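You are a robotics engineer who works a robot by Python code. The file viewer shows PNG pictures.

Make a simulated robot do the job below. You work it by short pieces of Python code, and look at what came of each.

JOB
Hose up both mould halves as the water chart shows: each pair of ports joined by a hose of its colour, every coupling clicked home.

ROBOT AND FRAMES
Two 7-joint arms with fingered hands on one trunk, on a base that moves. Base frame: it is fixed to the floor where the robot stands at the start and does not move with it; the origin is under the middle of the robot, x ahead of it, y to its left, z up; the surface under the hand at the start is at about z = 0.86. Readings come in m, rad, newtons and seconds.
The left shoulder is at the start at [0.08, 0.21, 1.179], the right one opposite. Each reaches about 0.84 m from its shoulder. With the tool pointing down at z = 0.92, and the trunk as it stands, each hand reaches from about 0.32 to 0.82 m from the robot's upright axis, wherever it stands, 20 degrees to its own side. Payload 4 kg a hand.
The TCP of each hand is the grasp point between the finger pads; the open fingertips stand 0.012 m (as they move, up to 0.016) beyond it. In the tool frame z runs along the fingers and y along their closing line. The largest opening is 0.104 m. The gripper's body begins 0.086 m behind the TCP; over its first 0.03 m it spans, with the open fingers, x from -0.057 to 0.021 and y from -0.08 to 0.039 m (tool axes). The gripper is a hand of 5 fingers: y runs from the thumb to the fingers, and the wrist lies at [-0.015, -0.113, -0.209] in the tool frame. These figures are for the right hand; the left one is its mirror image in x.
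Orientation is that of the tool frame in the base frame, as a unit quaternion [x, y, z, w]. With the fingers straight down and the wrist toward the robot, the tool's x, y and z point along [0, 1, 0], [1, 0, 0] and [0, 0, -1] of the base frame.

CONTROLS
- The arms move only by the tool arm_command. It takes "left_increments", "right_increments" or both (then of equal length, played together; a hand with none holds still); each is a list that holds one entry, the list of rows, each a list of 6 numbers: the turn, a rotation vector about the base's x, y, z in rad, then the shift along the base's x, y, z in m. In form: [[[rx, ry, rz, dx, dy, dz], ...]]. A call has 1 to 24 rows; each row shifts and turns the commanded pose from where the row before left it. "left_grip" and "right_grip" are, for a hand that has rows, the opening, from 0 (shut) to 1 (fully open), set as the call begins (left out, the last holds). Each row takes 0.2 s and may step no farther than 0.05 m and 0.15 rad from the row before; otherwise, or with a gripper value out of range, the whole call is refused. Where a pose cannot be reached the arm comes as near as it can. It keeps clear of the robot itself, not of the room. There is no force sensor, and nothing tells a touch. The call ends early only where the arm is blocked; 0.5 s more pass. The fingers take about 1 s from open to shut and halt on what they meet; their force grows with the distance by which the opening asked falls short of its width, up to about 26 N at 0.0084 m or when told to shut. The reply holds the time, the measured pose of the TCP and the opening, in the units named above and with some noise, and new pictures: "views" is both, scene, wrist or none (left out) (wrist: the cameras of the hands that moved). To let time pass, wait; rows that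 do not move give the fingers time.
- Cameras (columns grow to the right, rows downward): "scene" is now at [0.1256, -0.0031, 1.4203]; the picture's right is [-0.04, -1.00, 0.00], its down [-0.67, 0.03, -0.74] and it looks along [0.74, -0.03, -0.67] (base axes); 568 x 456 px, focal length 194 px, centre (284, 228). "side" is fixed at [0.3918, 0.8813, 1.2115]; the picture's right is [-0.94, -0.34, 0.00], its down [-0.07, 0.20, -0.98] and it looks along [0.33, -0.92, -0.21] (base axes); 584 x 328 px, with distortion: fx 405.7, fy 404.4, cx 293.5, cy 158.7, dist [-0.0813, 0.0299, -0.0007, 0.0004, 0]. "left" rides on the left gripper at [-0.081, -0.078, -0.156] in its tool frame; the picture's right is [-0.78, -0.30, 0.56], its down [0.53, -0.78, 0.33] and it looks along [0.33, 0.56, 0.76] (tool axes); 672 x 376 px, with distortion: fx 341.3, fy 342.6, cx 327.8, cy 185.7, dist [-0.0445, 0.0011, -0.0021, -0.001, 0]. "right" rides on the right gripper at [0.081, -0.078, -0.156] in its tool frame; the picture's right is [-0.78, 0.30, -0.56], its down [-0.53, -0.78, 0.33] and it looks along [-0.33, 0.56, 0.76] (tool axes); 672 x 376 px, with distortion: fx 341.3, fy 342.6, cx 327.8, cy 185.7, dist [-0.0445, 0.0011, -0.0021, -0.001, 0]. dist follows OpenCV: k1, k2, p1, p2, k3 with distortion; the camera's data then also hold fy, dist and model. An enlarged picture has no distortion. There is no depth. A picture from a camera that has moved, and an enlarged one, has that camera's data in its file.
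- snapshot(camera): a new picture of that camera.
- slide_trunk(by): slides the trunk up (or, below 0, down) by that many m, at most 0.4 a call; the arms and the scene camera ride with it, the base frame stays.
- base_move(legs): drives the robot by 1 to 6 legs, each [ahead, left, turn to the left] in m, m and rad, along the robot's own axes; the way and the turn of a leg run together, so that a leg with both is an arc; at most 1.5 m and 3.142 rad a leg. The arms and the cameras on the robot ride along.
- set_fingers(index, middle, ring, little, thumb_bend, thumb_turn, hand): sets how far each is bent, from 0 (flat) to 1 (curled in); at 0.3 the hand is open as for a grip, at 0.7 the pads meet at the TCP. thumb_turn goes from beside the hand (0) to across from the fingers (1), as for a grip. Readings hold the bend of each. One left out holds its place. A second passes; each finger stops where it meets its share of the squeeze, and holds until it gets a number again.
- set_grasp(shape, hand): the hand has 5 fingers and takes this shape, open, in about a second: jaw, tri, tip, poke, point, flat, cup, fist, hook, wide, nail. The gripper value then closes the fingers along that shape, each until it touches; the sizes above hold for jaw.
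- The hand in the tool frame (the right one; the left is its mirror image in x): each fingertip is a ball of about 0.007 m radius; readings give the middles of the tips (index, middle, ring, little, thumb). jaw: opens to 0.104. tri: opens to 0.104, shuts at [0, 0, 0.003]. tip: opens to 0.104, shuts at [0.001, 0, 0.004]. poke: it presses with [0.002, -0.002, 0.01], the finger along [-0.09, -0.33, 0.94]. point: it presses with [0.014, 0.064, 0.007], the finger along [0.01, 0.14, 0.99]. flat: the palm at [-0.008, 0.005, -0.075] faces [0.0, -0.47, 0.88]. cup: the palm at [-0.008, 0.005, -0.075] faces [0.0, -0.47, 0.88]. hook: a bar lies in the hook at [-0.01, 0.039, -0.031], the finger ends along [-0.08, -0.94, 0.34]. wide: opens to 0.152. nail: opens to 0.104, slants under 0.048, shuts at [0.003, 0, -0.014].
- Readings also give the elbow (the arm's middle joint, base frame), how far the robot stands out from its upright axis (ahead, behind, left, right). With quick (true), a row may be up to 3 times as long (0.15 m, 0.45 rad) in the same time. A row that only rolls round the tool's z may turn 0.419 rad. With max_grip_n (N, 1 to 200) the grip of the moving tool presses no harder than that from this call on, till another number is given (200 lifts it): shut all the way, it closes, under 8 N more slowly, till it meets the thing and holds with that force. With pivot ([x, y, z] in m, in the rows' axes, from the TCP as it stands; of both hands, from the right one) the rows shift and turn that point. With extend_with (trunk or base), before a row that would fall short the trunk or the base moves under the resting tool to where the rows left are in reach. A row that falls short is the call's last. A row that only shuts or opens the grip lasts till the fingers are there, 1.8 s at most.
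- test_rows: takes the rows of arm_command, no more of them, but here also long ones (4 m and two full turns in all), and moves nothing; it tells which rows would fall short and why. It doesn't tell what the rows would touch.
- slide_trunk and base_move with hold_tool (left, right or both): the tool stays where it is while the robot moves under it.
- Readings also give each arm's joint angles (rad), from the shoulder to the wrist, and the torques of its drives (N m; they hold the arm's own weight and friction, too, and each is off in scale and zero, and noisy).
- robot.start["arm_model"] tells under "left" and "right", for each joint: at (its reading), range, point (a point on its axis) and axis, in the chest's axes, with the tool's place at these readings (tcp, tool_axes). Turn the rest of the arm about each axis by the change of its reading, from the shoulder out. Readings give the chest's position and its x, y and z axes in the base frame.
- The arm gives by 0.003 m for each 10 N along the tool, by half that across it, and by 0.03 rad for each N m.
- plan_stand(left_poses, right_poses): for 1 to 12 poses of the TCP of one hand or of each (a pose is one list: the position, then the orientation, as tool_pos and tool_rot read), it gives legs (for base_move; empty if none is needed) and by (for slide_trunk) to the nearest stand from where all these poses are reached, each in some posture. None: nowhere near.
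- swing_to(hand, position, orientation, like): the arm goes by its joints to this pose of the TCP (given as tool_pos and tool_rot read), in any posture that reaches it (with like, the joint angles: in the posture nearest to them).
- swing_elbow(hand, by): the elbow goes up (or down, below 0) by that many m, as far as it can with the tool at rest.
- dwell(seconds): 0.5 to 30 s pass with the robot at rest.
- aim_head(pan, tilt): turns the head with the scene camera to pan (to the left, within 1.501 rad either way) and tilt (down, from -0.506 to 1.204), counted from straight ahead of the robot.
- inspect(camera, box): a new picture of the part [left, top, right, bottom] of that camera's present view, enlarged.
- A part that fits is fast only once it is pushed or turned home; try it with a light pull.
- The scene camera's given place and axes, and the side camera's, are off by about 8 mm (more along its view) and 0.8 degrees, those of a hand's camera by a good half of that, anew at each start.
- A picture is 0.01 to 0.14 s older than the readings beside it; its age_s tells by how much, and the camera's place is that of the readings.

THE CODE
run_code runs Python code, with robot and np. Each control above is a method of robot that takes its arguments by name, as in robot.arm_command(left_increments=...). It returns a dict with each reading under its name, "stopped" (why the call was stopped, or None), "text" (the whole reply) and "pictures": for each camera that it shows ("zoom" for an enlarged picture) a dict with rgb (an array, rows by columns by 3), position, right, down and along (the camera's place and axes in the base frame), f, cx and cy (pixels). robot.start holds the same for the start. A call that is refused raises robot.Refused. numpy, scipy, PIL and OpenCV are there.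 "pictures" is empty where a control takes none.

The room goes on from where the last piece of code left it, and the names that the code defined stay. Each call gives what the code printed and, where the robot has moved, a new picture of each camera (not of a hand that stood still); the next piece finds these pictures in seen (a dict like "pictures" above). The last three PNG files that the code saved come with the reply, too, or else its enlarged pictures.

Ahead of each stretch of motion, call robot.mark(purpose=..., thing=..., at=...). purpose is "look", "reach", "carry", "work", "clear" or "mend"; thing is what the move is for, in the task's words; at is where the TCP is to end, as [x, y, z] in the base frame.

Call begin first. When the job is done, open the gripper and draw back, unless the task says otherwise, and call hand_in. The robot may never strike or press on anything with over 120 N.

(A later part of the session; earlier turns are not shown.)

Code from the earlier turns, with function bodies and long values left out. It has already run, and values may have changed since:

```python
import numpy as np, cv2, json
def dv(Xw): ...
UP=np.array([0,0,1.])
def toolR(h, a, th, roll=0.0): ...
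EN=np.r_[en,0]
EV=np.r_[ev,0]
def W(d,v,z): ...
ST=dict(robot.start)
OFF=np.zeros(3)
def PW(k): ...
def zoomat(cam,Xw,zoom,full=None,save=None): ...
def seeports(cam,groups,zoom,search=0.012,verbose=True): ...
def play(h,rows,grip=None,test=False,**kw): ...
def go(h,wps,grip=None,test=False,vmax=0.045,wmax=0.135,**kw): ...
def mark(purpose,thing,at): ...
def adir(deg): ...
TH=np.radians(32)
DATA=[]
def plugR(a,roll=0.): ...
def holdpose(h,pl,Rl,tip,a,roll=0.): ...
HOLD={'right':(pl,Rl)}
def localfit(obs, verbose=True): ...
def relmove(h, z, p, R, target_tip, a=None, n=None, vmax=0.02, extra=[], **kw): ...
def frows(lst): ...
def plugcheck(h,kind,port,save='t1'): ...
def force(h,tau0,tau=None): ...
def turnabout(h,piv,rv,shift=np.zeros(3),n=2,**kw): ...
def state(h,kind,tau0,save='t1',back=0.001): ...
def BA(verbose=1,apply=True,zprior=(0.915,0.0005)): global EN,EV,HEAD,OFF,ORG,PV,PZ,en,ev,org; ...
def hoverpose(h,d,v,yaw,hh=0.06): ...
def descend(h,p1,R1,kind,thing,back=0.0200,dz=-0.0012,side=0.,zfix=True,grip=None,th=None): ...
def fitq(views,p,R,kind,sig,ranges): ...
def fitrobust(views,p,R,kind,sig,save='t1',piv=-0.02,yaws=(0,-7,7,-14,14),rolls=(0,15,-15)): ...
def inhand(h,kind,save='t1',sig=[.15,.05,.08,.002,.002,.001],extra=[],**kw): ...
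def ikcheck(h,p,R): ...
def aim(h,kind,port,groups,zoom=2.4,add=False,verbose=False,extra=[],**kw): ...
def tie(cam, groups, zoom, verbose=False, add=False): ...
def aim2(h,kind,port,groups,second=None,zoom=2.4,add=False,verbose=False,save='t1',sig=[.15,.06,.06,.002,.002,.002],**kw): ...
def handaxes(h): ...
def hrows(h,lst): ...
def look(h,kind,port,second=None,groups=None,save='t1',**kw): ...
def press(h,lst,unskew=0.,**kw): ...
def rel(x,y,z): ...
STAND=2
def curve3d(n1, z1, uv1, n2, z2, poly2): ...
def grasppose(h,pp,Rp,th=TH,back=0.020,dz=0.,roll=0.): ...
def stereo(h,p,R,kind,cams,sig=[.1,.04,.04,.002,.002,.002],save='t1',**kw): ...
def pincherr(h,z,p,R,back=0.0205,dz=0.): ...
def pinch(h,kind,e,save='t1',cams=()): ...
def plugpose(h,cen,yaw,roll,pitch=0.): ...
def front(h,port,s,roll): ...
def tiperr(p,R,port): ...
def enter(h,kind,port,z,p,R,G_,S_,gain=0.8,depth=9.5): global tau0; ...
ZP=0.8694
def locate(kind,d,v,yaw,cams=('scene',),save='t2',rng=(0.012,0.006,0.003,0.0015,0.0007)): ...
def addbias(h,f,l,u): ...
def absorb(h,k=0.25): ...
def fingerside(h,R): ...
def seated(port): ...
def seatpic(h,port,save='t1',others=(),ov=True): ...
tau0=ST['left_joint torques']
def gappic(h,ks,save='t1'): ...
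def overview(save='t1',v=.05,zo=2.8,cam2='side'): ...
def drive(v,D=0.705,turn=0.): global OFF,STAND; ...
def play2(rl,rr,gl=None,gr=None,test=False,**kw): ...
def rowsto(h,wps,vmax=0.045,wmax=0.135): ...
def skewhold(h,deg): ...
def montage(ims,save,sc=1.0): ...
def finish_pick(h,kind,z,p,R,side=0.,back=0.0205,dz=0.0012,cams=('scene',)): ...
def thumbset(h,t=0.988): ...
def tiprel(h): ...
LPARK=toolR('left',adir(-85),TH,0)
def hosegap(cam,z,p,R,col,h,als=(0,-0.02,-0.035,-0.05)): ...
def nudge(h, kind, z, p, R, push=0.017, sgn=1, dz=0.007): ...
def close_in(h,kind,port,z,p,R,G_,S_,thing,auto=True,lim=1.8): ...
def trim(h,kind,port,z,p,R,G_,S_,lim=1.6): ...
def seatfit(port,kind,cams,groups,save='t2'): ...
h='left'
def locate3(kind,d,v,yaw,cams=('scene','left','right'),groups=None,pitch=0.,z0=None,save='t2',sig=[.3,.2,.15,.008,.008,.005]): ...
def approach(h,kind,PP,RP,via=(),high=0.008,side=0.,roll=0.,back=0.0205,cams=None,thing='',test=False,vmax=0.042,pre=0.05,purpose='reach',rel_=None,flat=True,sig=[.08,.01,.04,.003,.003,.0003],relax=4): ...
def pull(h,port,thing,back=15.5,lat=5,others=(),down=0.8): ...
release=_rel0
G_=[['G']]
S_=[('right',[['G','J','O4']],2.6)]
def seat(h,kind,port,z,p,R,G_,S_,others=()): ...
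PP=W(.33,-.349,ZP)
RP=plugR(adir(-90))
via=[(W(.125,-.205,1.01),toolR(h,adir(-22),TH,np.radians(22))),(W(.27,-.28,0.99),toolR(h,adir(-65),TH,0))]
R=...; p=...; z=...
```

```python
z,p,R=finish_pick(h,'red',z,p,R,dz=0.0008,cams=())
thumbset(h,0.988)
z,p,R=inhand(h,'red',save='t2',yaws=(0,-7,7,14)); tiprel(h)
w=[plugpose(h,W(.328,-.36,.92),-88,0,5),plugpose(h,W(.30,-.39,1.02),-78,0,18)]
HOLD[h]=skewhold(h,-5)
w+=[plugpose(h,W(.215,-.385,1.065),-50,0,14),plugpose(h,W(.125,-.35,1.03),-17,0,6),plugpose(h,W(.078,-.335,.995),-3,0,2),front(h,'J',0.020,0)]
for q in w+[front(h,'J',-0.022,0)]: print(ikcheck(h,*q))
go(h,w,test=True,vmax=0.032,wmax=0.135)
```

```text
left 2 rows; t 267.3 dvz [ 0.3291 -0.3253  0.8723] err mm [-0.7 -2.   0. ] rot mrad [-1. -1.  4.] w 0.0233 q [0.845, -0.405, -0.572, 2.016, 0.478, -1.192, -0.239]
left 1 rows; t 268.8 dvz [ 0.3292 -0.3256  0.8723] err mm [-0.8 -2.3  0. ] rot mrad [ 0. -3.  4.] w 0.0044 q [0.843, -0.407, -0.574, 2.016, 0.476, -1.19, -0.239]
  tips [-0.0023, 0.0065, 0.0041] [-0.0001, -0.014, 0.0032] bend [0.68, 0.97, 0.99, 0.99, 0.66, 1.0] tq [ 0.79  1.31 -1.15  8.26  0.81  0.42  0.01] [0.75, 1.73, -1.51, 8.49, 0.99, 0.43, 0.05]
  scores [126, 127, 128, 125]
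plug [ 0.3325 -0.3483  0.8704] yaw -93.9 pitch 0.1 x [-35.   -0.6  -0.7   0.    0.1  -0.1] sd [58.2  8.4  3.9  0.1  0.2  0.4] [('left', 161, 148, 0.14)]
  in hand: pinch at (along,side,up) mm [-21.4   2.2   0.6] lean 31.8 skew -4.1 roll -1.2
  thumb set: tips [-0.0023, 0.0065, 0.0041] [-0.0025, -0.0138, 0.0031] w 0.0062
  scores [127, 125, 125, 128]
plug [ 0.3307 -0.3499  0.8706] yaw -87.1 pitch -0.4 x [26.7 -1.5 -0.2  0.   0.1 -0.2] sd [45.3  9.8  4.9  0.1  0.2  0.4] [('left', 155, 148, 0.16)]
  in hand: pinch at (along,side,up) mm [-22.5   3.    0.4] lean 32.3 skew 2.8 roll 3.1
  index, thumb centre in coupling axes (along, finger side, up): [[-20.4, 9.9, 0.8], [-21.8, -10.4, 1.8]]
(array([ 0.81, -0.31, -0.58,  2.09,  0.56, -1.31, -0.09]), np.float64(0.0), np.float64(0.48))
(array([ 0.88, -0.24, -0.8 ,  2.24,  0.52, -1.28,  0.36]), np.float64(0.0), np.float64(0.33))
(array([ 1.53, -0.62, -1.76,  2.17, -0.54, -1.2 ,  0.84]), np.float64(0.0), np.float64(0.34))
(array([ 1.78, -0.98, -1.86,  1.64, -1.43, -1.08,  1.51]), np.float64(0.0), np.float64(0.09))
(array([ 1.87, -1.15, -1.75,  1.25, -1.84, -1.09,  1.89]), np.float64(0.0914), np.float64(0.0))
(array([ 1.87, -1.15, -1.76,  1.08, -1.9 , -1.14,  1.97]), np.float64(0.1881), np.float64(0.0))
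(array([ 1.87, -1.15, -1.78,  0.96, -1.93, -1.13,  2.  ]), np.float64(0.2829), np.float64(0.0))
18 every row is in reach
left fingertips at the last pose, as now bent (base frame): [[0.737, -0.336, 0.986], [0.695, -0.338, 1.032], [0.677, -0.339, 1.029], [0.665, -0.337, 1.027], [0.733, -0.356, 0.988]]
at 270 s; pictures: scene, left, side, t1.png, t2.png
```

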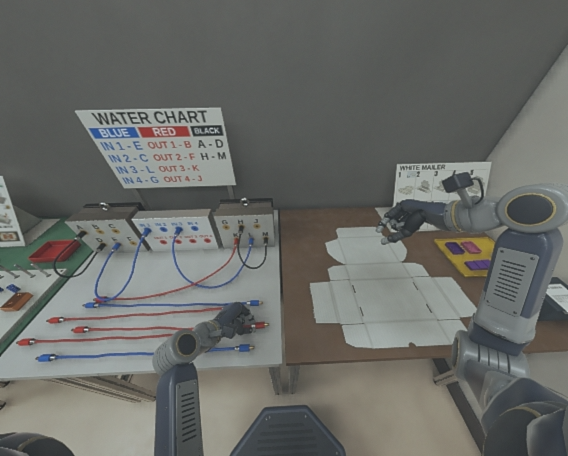

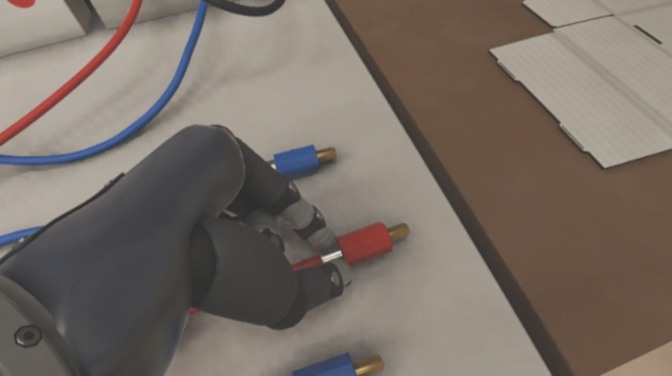

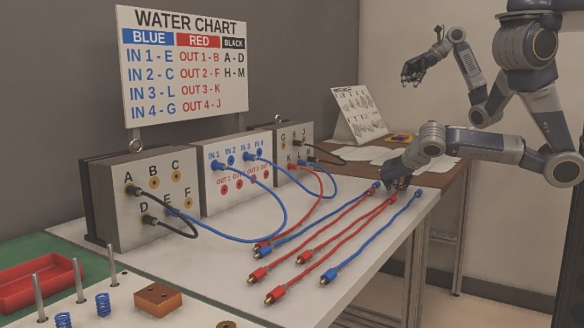

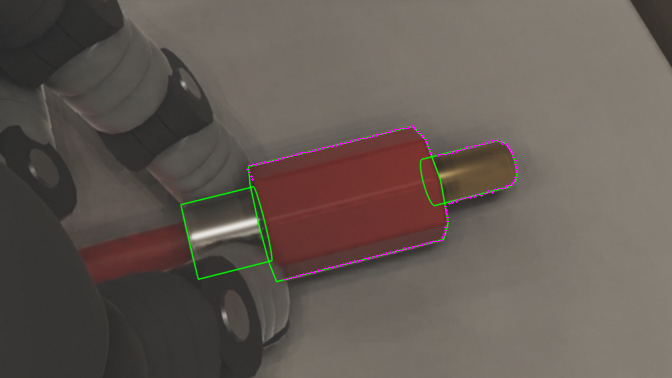

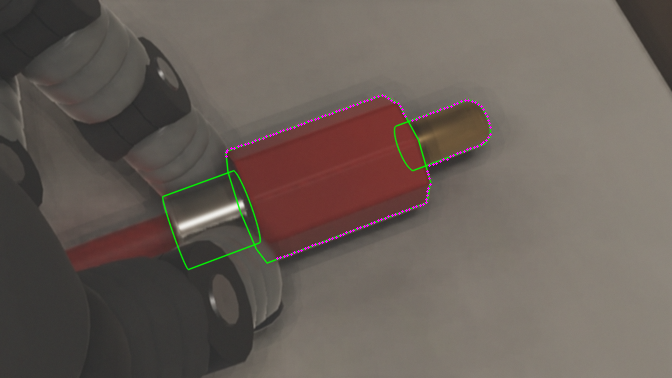

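```python
rows=rowsto(h,w,0.032,0.135)
for extra in ([[0,0,0,*(EN*0.045)]],[[*(EV*np.radians(10)),0,0,0],[0,0,np.radians(10),0,0,0],[0,0,0,*(EN*0.045)]]):
    r=robot.test_rows(left_increments=[np.vstack([rows,extra]).tolist()]); print(r['text'][:400])
print(ST['left_elbow'],dv(np.array(ST['left_elbow'])))
```

```text
every row is in reach
left fingertips at the last pose, as now bent (base frame): [[0.781, -0.346, 0.986], [0.739, -0.348, 1.032], [0.72, -0.349, 1.029], [0.709, -0.347, 1.027], [0.777, -0.366, 0.988]]
every row is in reach
left fingertips at the last pose, as now bent (base frame): [[0.779, -0.345, 0.986], [0.747, -0.355, 1.037], [0.729, -0.359, 1.037], [0.716, -0.359, 1.038], [0.779, -0.366, 0.987]]
[0.1019, -0.174, 0.9927] [ 0.7247 -0.3009  0.9927]
at 270 s; pictures: scene, side
```

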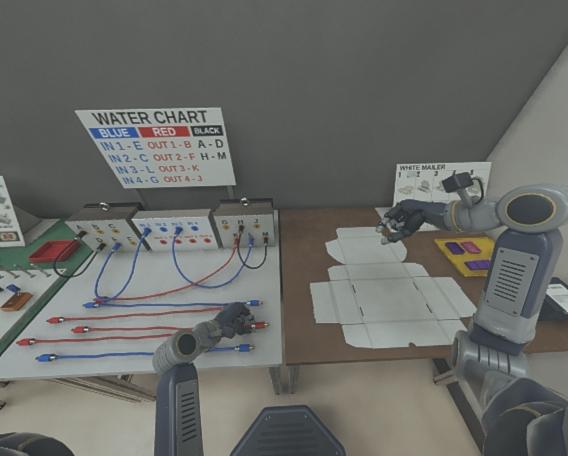

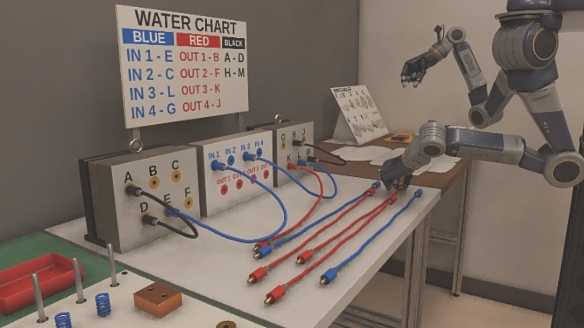

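```python
mark('carry','right coupling of second red hose to J',w[-1][0])
play(h,rows); absorb(h)
print(ST[h+'_fingertips'][0],ST[h+'_fingertips'][4])
G_=[['G','J']]; S_=[('right',[['G','J','O4']],2.6)]
z,p,R=aim2(h,'red','J',G_,S_,yaws=(0,-6,6,-12,12),sig=[.15,.12,.08,.002,.002,.002]); tiprel(h)
montage([zoomat('side',W(.2,-.15,.9),2.6),zoomat('scene',W(.25,-.1,.88),3)],'t2')
```

```text
left 18 rows; t 273.9 dvz [ 0.0737 -0.3295  0.9883] err mm [-0.7 -0.6 -0.1] rot mrad [ 2. -2.  2.] w 0.006 q [-0.162, 0.956, -0.744, 1.019, -0.258, -1.869, 2.37]
[-0.0023, 0.0065, 0.0041] [-0.0018, -0.0138, 0.0032]
  tie left ['G', 'J'] shift [-1.   0.4  1.8] rot [ 0.4 -0.1 -0.2] res 0.2
  tie right ['J'] shift [-1.2  0.3 -0.6] rot [0. 0. 0.] res 0.1
  scores [106, 111, 110, 92]
plug [ 0.0473 -0.3325  0.9868] yaw 1.2 pitch 9.6 x [ 0.8  0.   0.1  0.   0.  -0. ] sd [13.7  6.9  3.6  0.   0.1  0.1] [('left', 166, 155, 0.35), ('right', 120, 119, 0.21)]
  in hand: pinch at (along,side,up) mm [-22.4   2.8   1.3] lean 22.9 skew -1.1 roll 0.4
  TIP - PORT (fwd,left,up) mm [-19.82   0.15   6.14]
  index, thumb centre in coupling axes (along, finger side, up): [[-20.7, 9.9, 1.6], [-21.1, -10.4, 2.2]]
at 274 s; pictures: scene, left, side, t1.png, t2.png
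```

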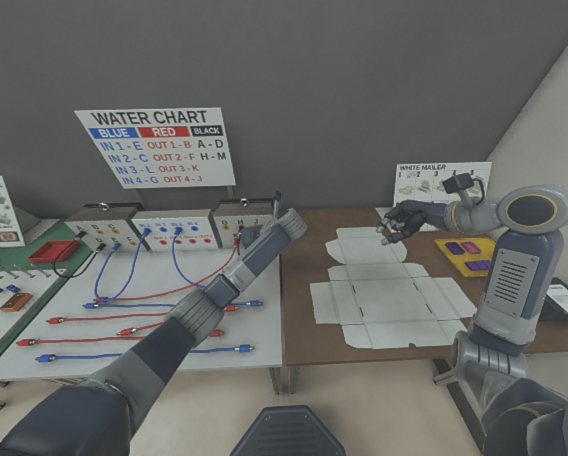

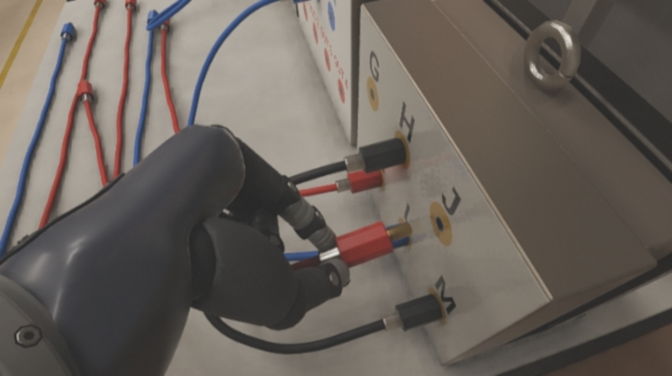

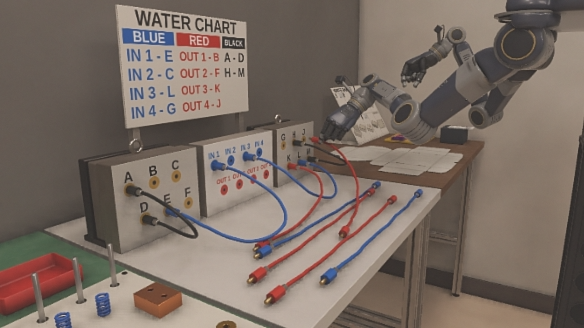

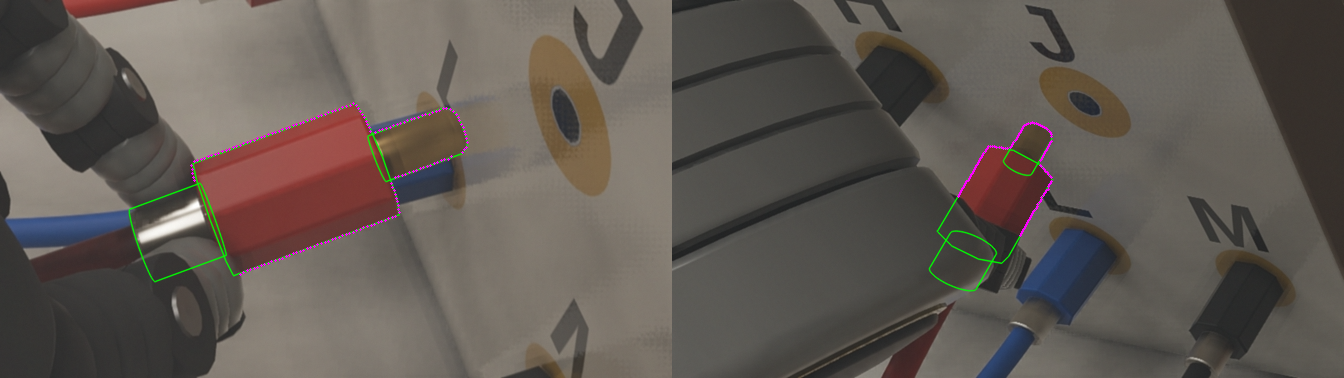

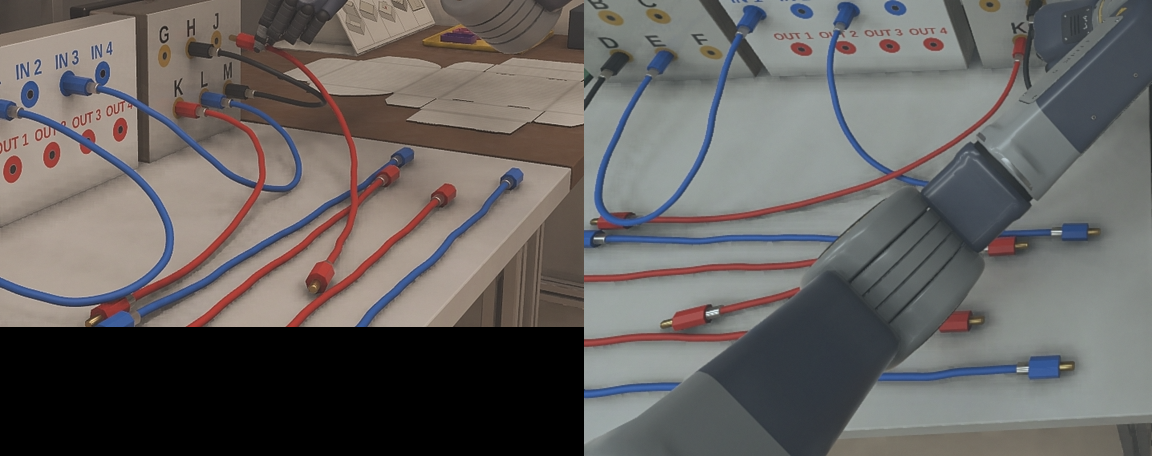

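```python
G_=[['G','J']]; S_=[('side',[['G','J','I4','O4']],5),('right',[['J']],3.0)]
z,p,R=close_in(h,'red','J',z,p,R,G_,S_,'right coupling of second red hose')
```

```text
left 3 rows; t 274.9 dvz [ 0.0568 -0.3278  0.9909] err mm [ 0.   0.4 -0. ] rot mrad [-0.  3. -5.] w 0.006 q [-0.206, 1.087, -0.679, 0.806, -0.157, -1.857, 2.222]
  tie left ['G'] shift [-0.7  0.1 -0. ] rot [0. 0. 0.] res 0.0
  tie side ['G', 'J', 'I4', 'O4'] shift [-0.2  0.   0.1] rot [-0.8  0.1 -0. ] res 0.5
  tie right ['J'] shift [-1.2  0.4 -0.6] rot [0. 0. 0.] res 0.1
  scores [86, 86, 82, 81]
plug [ 0.0318 -0.3319  0.9867] yaw -0.2 pitch 1.8 x [-0.1  0.7  0.7 -0.  -0.  -0. ] sd [17.6  5.8  3.1  0.   0.1  0.1] [('left', 168, 118, 0.51), ('side', 62, 60, 0.19), ('right', 88, 82, 0.22)]
  in hand: pinch at (along,side,up) mm [-22.4   2.5   2.1] lean 20.7 skew -1.1 roll 0.8
  TIP - PORT (fwd,left,up) mm [-3.99  0.11  2.25]
  index, thumb centre in coupling axes (along, finger side, up): [[-20.7, 9.6, 2.4], [-21.1, -10.7, 3.0]]
  NOT ENTERED [-4.   0.1  2.3] 1.8
at 275 s; pictures: scene, left, side, t1.png
```

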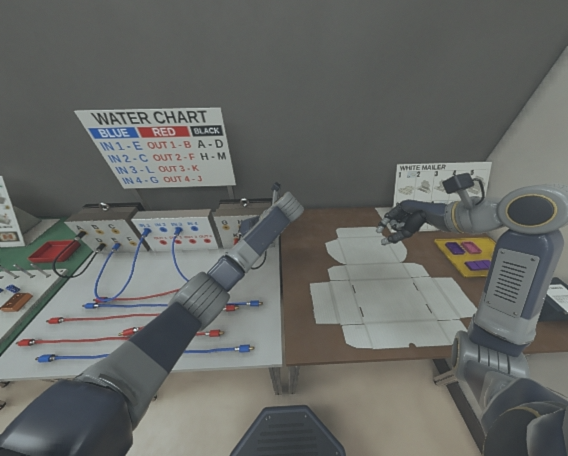

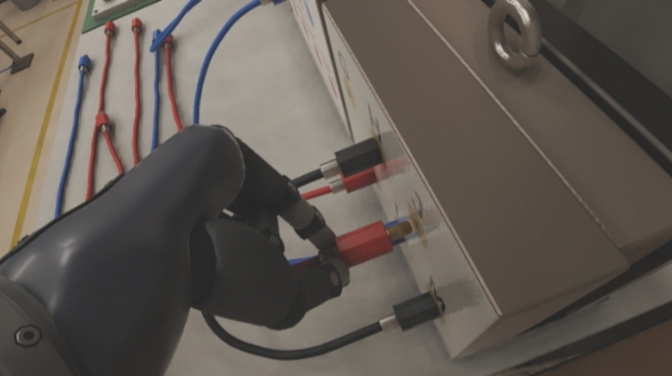

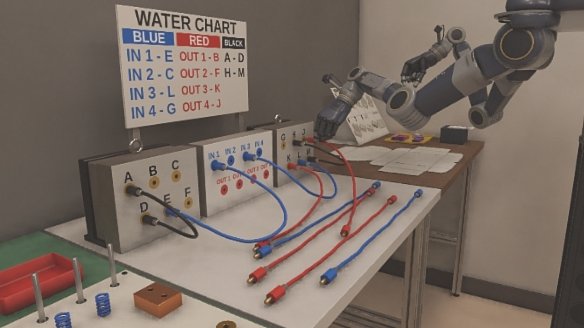

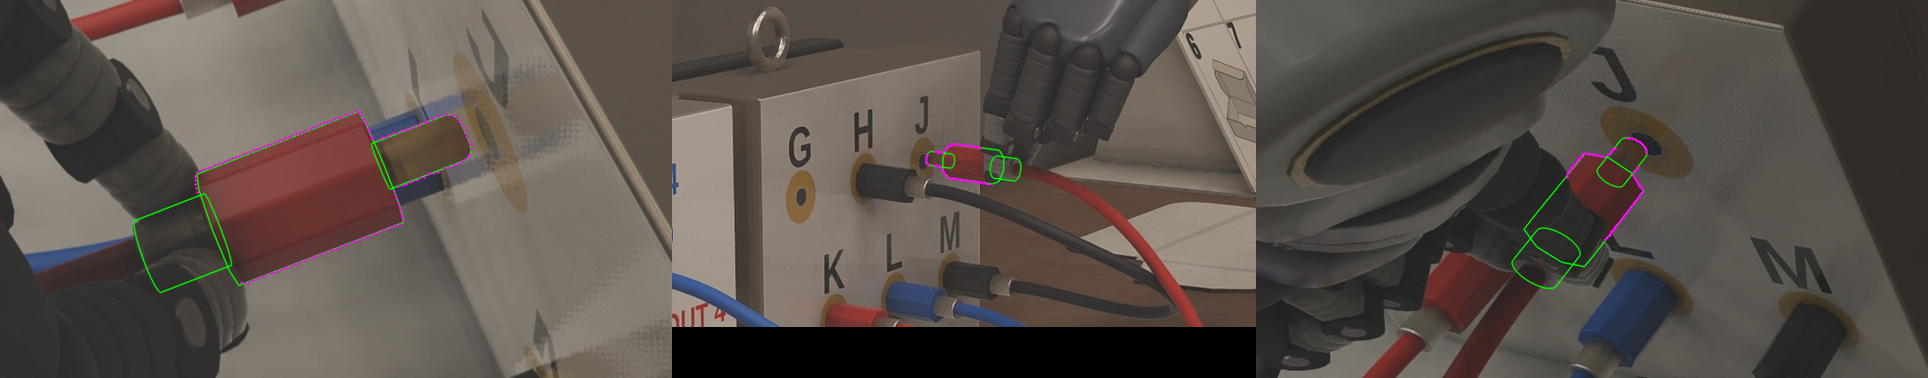

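```python
def trim(h,kind,port,z,p,R,G_,S_,lim=1.6,dp=0.):
    a=EN*np.cos(np.radians(dp))+UP*np.sin(np.radians(dp))
    play(h,relmove(h,z,p,R,PW(port)-EN*0.002+UP*0.025*np.radians(dp),a=a,vmax=0.008))
    z,p,R=aim2(h,kind,port,G_,S_)
    e=tiperr(p,R,port); ang=np.degrees(np.arccos(R[:,0]@EN))
    if np.hypot(*e[1:])<lim and ang<2.5: z,p,R=enter(h,kind,port,z,p,R,G_,S_,depth=10.5); tiprel(h)
    else: print('  NOT ENTERED',e.round(1),ang.round(1))
    return z,p,R
S_=[('side',[['G','I4','O4']],5),('right',[['J']],3.0)]; G_=[['G']]
z,p,R=trim(h,'red','J',z,p,R,G_,S_,dp=-1.2)
```

```text
left 1 rows; t 276.1 dvz [ 0.055  -0.3277  0.9914] err mm [-0.4  0.8  0.5] rot mrad [ 3. -0.  3.] w 0.006 q [-0.229, 1.133, -0.661, 0.723, -0.136, -1.857, 2.196]
  tie left ['G'] shift [-1.5  0.1  0.1] rot [0. 0. 0.] res 0.1
  tie side ['G', 'I4', 'O4'] shift [-0.1 -0.1 -0. ] rot [-0.1  0.1  0. ] res 0.1
  tie right ['J'] shift [-1.2  0.3 -0.7] rot [0. 0. 0.] res 0.1
  scores [104, 104, 98, 99]
plug [ 0.0298 -0.3312  0.9872] yaw 0.1 pitch -0.5 x [ 1.6  2.4  0.8 -0.   0.   0. ] sd [28.3  6.9  3.6  0.   0.1  0.1] [('left', 159, 147, 0.41), ('side', 65, 63, 0.25), ('right', 77, 38, 1.01)]
  in hand: pinch at (along,side,up) mm [-22.4   2.8   1.2] lean 20.2 skew -1.3 roll 2.1
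  TIP - PORT (fwd,left,up) mm [-1.93  0.88  1.61]
  NOT ENTERED [-1.9  0.9  1.6] 0.5
at 276 s; pictures: scene, side, t1.png
```

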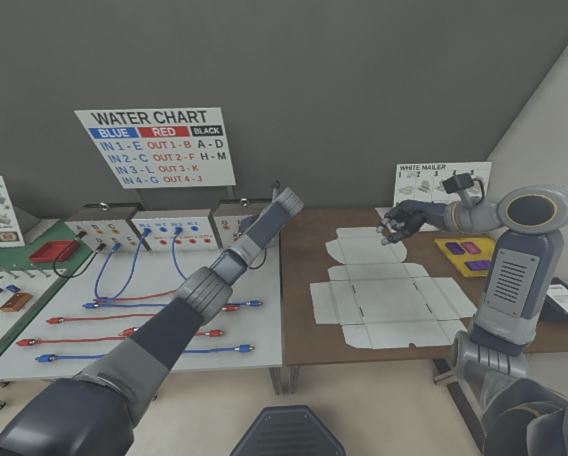

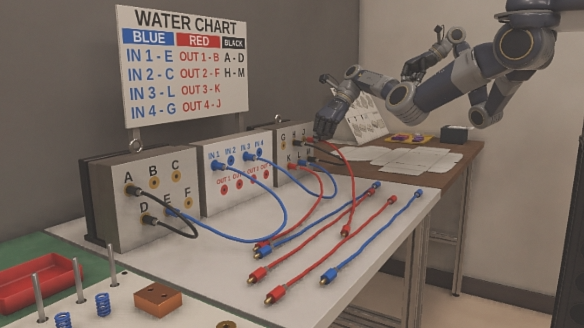

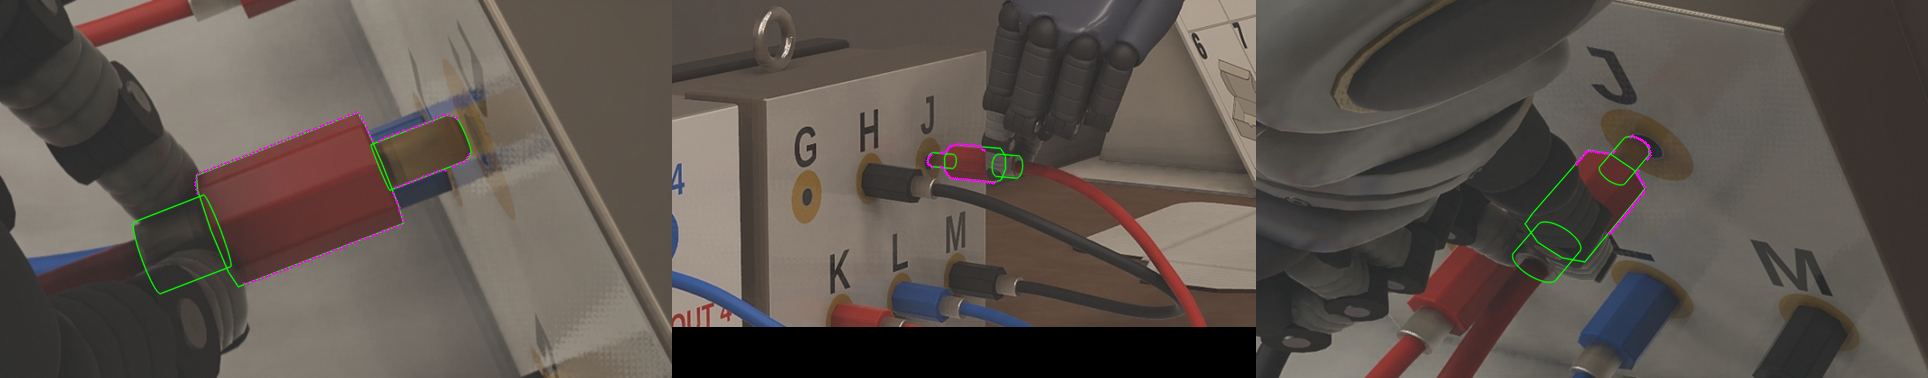

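```python
S_=[('side',[['G','I4','O4']],5)]
tau0=ST[h+'_joint torques']
play(h,frows([(0.6,-0.9,-1.2),(3,-0.2,0),(4.4,-0.3,0.3),(4.2,-0.3,0.3)]))
z,p,R=look(h,'red','J',S_,G_); tiprel(h)
```

```text
left 4 rows; t 277.4 dvz [ 0.0448 -0.3292  0.9897] err mm [-2.5  1.1 -0.6] rot mrad [3. 2. 3.] w 0.006 q [-0.253, 1.171, -0.653, 0.625, -0.131, -1.806, 2.199]
  F fwd,thumbward,handward 4.1 0.8 0.5 idx [-0.0023, 0.0065, 0.0041] thumb [-0.0007, -0.0135, 0.0031]
  tie left ['G'] shift [-0.7  0.9  0.9] rot [0. 0. 0.] res 0.0
  tie side ['G', 'I4', 'O4'] shift [-0.1 -0.1 -0. ] rot [-0.1  0.1  0. ] res 0.1
  scores [103, 103, 102, 102]
plug [ 0.0207 -0.3324  0.9849] yaw 0.8 pitch 0.4 x [ 0.  0. -0. -0. -0.  0.] sd [58.7 10.5  4.9  0.1  0.1  0.1] [('left', 133, 127, 0.26), ('side', 59, 48, 0.37)]
  in hand: pinch at (along,side,up) mm [-21.4   2.8   1. ] lean 19.2 skew -0.5 roll 0.7
  TIP - PORT (fwd,left,up) mm [ 7.16  0.13 -0.21]
  rear is off (thumbward,handward) deg 0.8 -0.4
  index, thumb centre in coupling axes (along, finger side, up): [[-19.6, 9.8, 1.1], [-21.3, -10.2, 1.6]]
at 277 s; pictures: scene, left, side, t1.png
```

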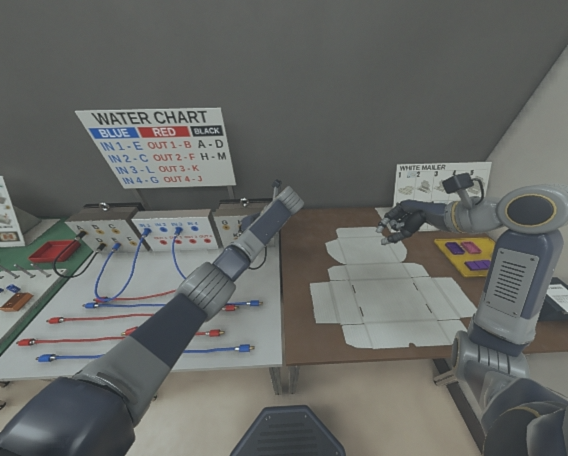

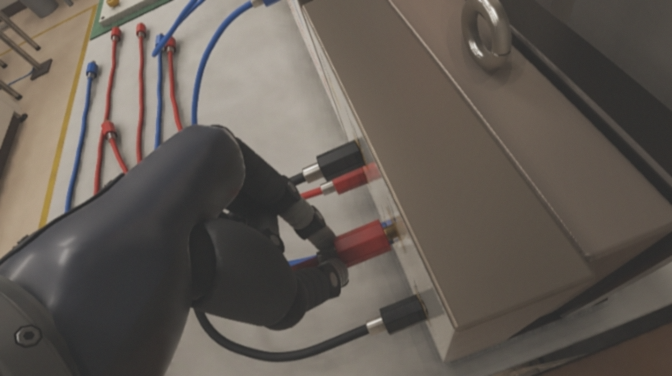

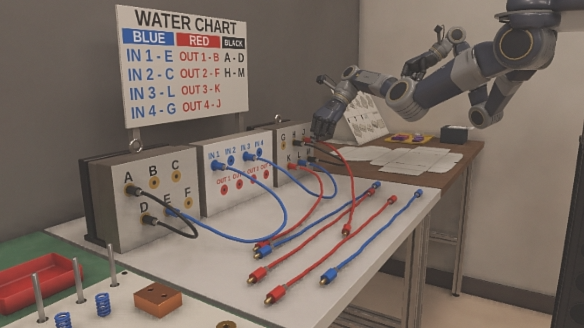

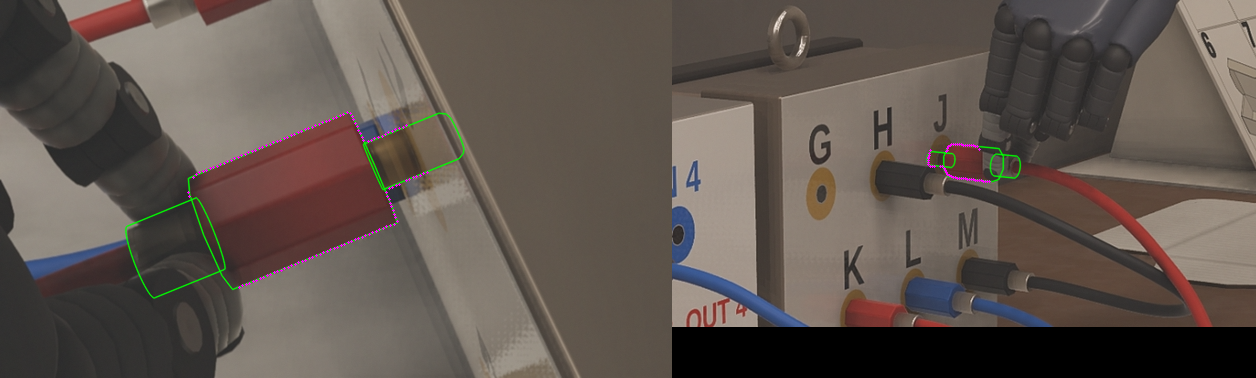

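```python
r=robot.test_rows(left_increments=[frows([(16,-5,0)])]); print(r['text'][:60])
if r['text'].startswith('every'): z,p,R=seat(h,'red','J',z,p,R,G_,S_,others=('side','right'))
```

```text
every row is in reach
left fingertips at the last pose, as n
  press [15.7  5.   0.2]
left 5 rows; t 278.6 dvz [ 0.0351 -0.3312  0.9914] err mm [-8.4  4.1  1. ] rot mrad [ 9. 16. 10.] w 0.006 q [-0.3, 1.239, -0.639, 0.461, -0.12, -1.74, 2.199]
  F fwd,thumbward,handward 22.1 4.0 2.1 idx [-0.001, 0.0088, 0.0056] thumb [-0.002, -0.0117, 0.0019]
at 279 s; pictures: scene, left, side, t2.png
```

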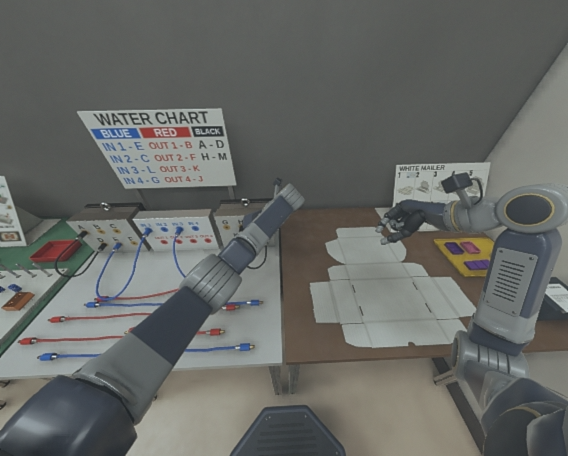

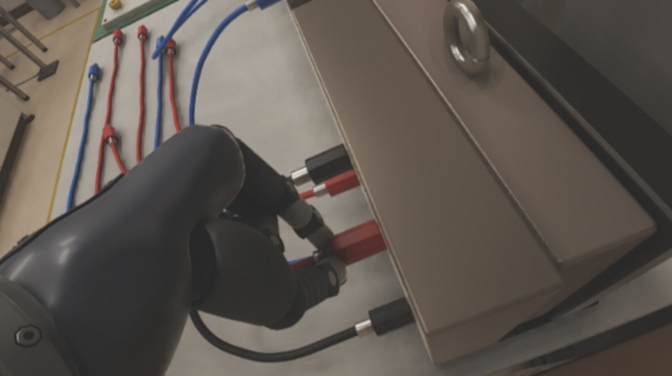

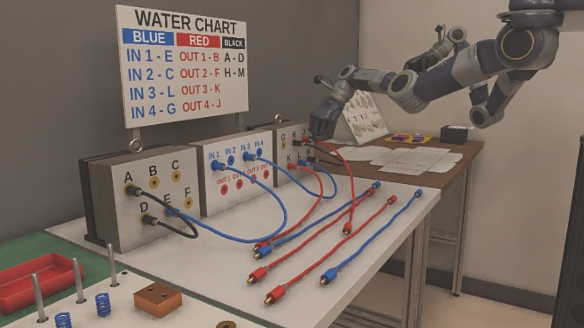

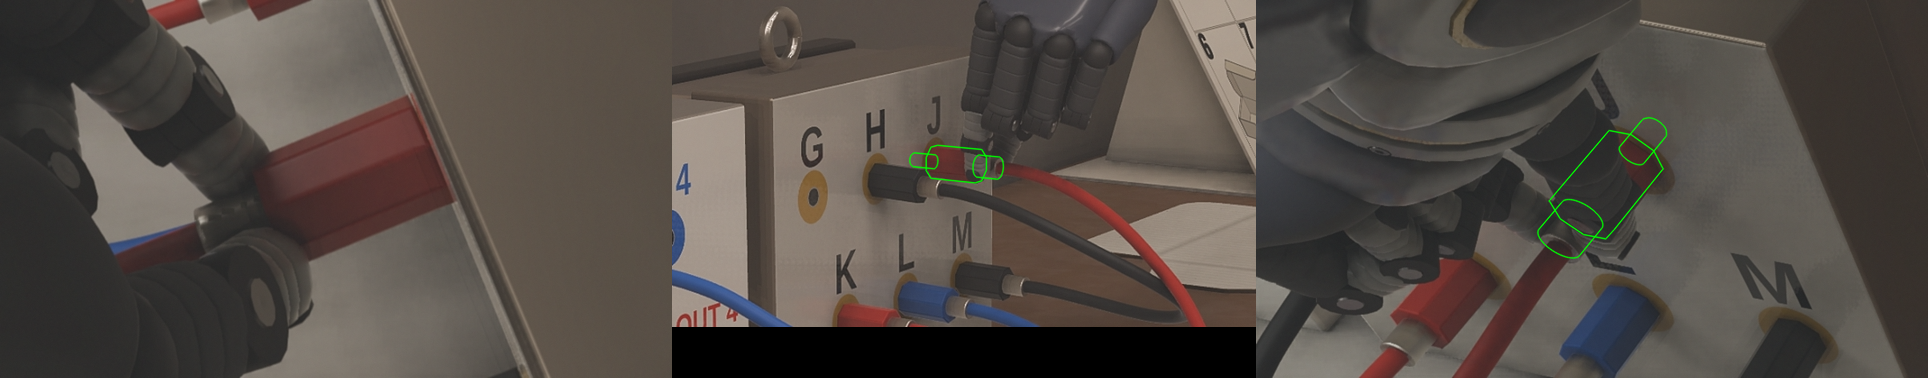

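```python
pull(h,'J','coupling in J',back=16,lat=5.2,others=('side','right'),down=1.3)
```

```text
left 3 rows; t 279.7 dvz [ 0.0406 -0.3299  0.9892] err mm [2.1 0.1 0. ] rot mrad [ 1. -4.  1.] w 0.0055 q [-0.253, 1.169, -0.648, 0.627, -0.138, -1.798, 2.197]
  F fwd,thumbward,handward -5.6 -0.1 -0.3 idx [-0.0018, 0.0067, 0.0042] thumb [-0.003, -0.0126, 0.0027]
at 280 s; pictures: scene, right, left, side, t1.png
```

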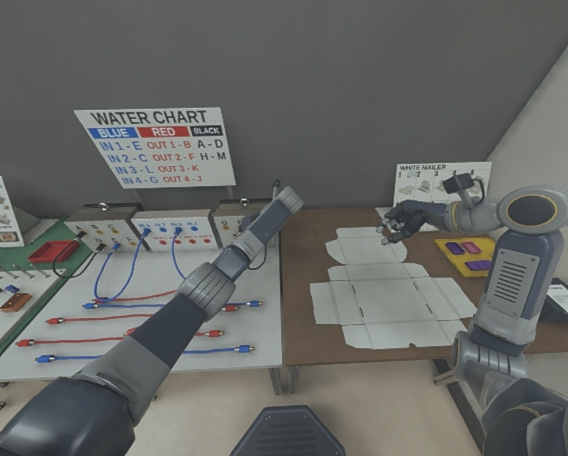

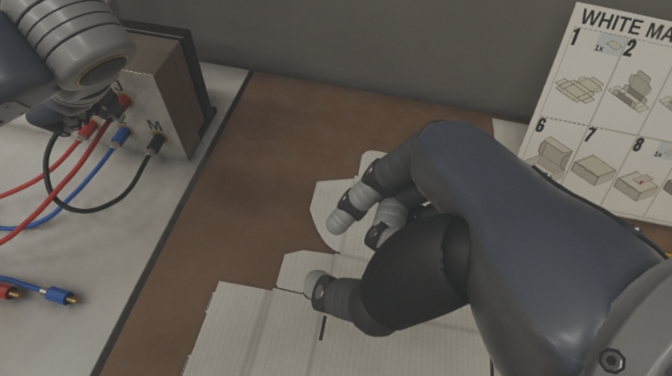

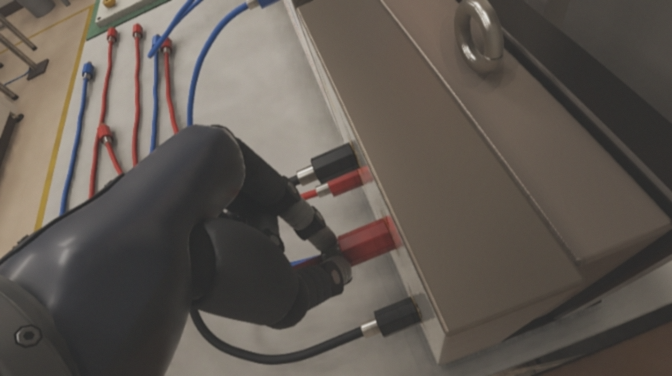

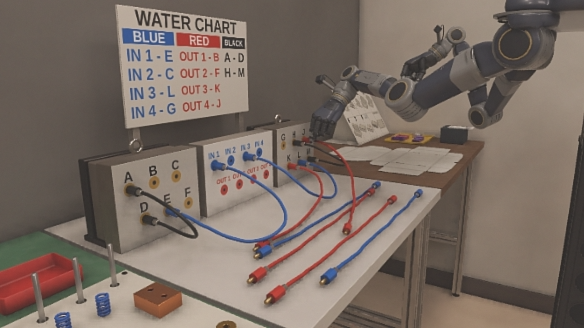

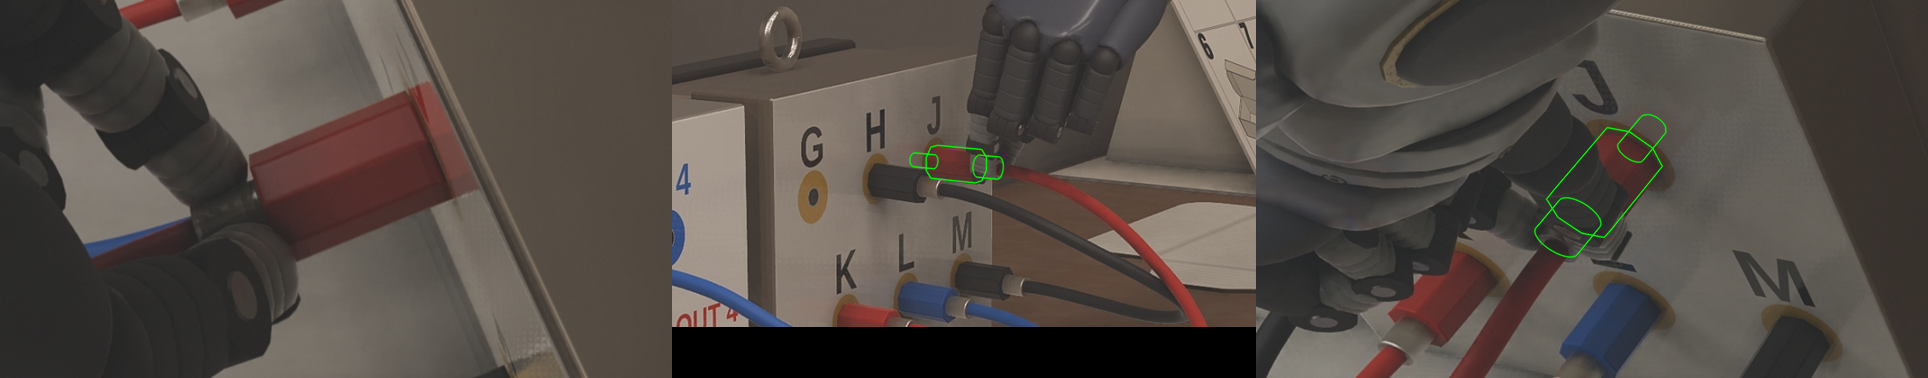

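```python
release(h,'coupling in J',[(rel(.57,.18,1.12),toolR(h,adir(-35),TH,0)),(rel(.46,.25,1.16),LPARK)],relax=3)
mark('reach','left coupling of first red hose',W(.222,.17,.873))
drive(0.07)
overview('t1',v=-.02,zo=1.9,cam2='right')
for cam,gs,zo in (('scene',[['I2','I4','O1','O2','O3','O4'],['B','C','F']],5),('left',[['I2','I4','O2','O3','O4']],3.5),('right',[['I2','I4','O1','O2','O3','O4']],3.0)):
    obs=seeports(cam,gs,zo,verbose=False); print(cam,[o[2] for o in obs])
    for o in obs: DATA.append((STAND,o,0.35))
BA(verbose=0); print(OFF)
montage([zoomat('scene',W(.22,.16,.87),6),zoomat('right',W(.22,.16,.87),4),zoomat('left',W(.22,.16,.87),3)],'t2')
```

```text
left 2 rows; t 280.5 dvz [ 0.0405 -0.3296  0.9887] err mm [-0.9  0.4 -0.5] rot mrad [3. 2. 3.] w 0.0265 q [-0.258, 1.178, -0.644, 0.602, -0.136, -1.791, 2.197]
left 13 rows; t 284.3 dvz [ 0.25   -0.1679  1.1593] err mm [-2.8 -0.4 -0.7] rot mrad [ 3. -1.  1.] w 0.0265 q [0.951, 0.892, -0.48, 1.958, 1.127, -1.838, 0.614]
base at [0.7064 0.0502] turn 0.0179
left cmd-meas [ 2.3 -3.5 -0.8]
right cmd-meas [0.7 0.1 1.6]
scene ['I2', 'I4', 'O1', 'O2', 'O3', 'O4', 'B', 'C', 'F']
left ['I2', 'I4', 'O2', 'O3', 'O4']
right ['I2', 'I4', 'O1', 'O3', 'O4']
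[-0.0004 -0.0004 -0.    ]
at 287 s; pictures: scene, right, left, side, t1.png, t2.png
```

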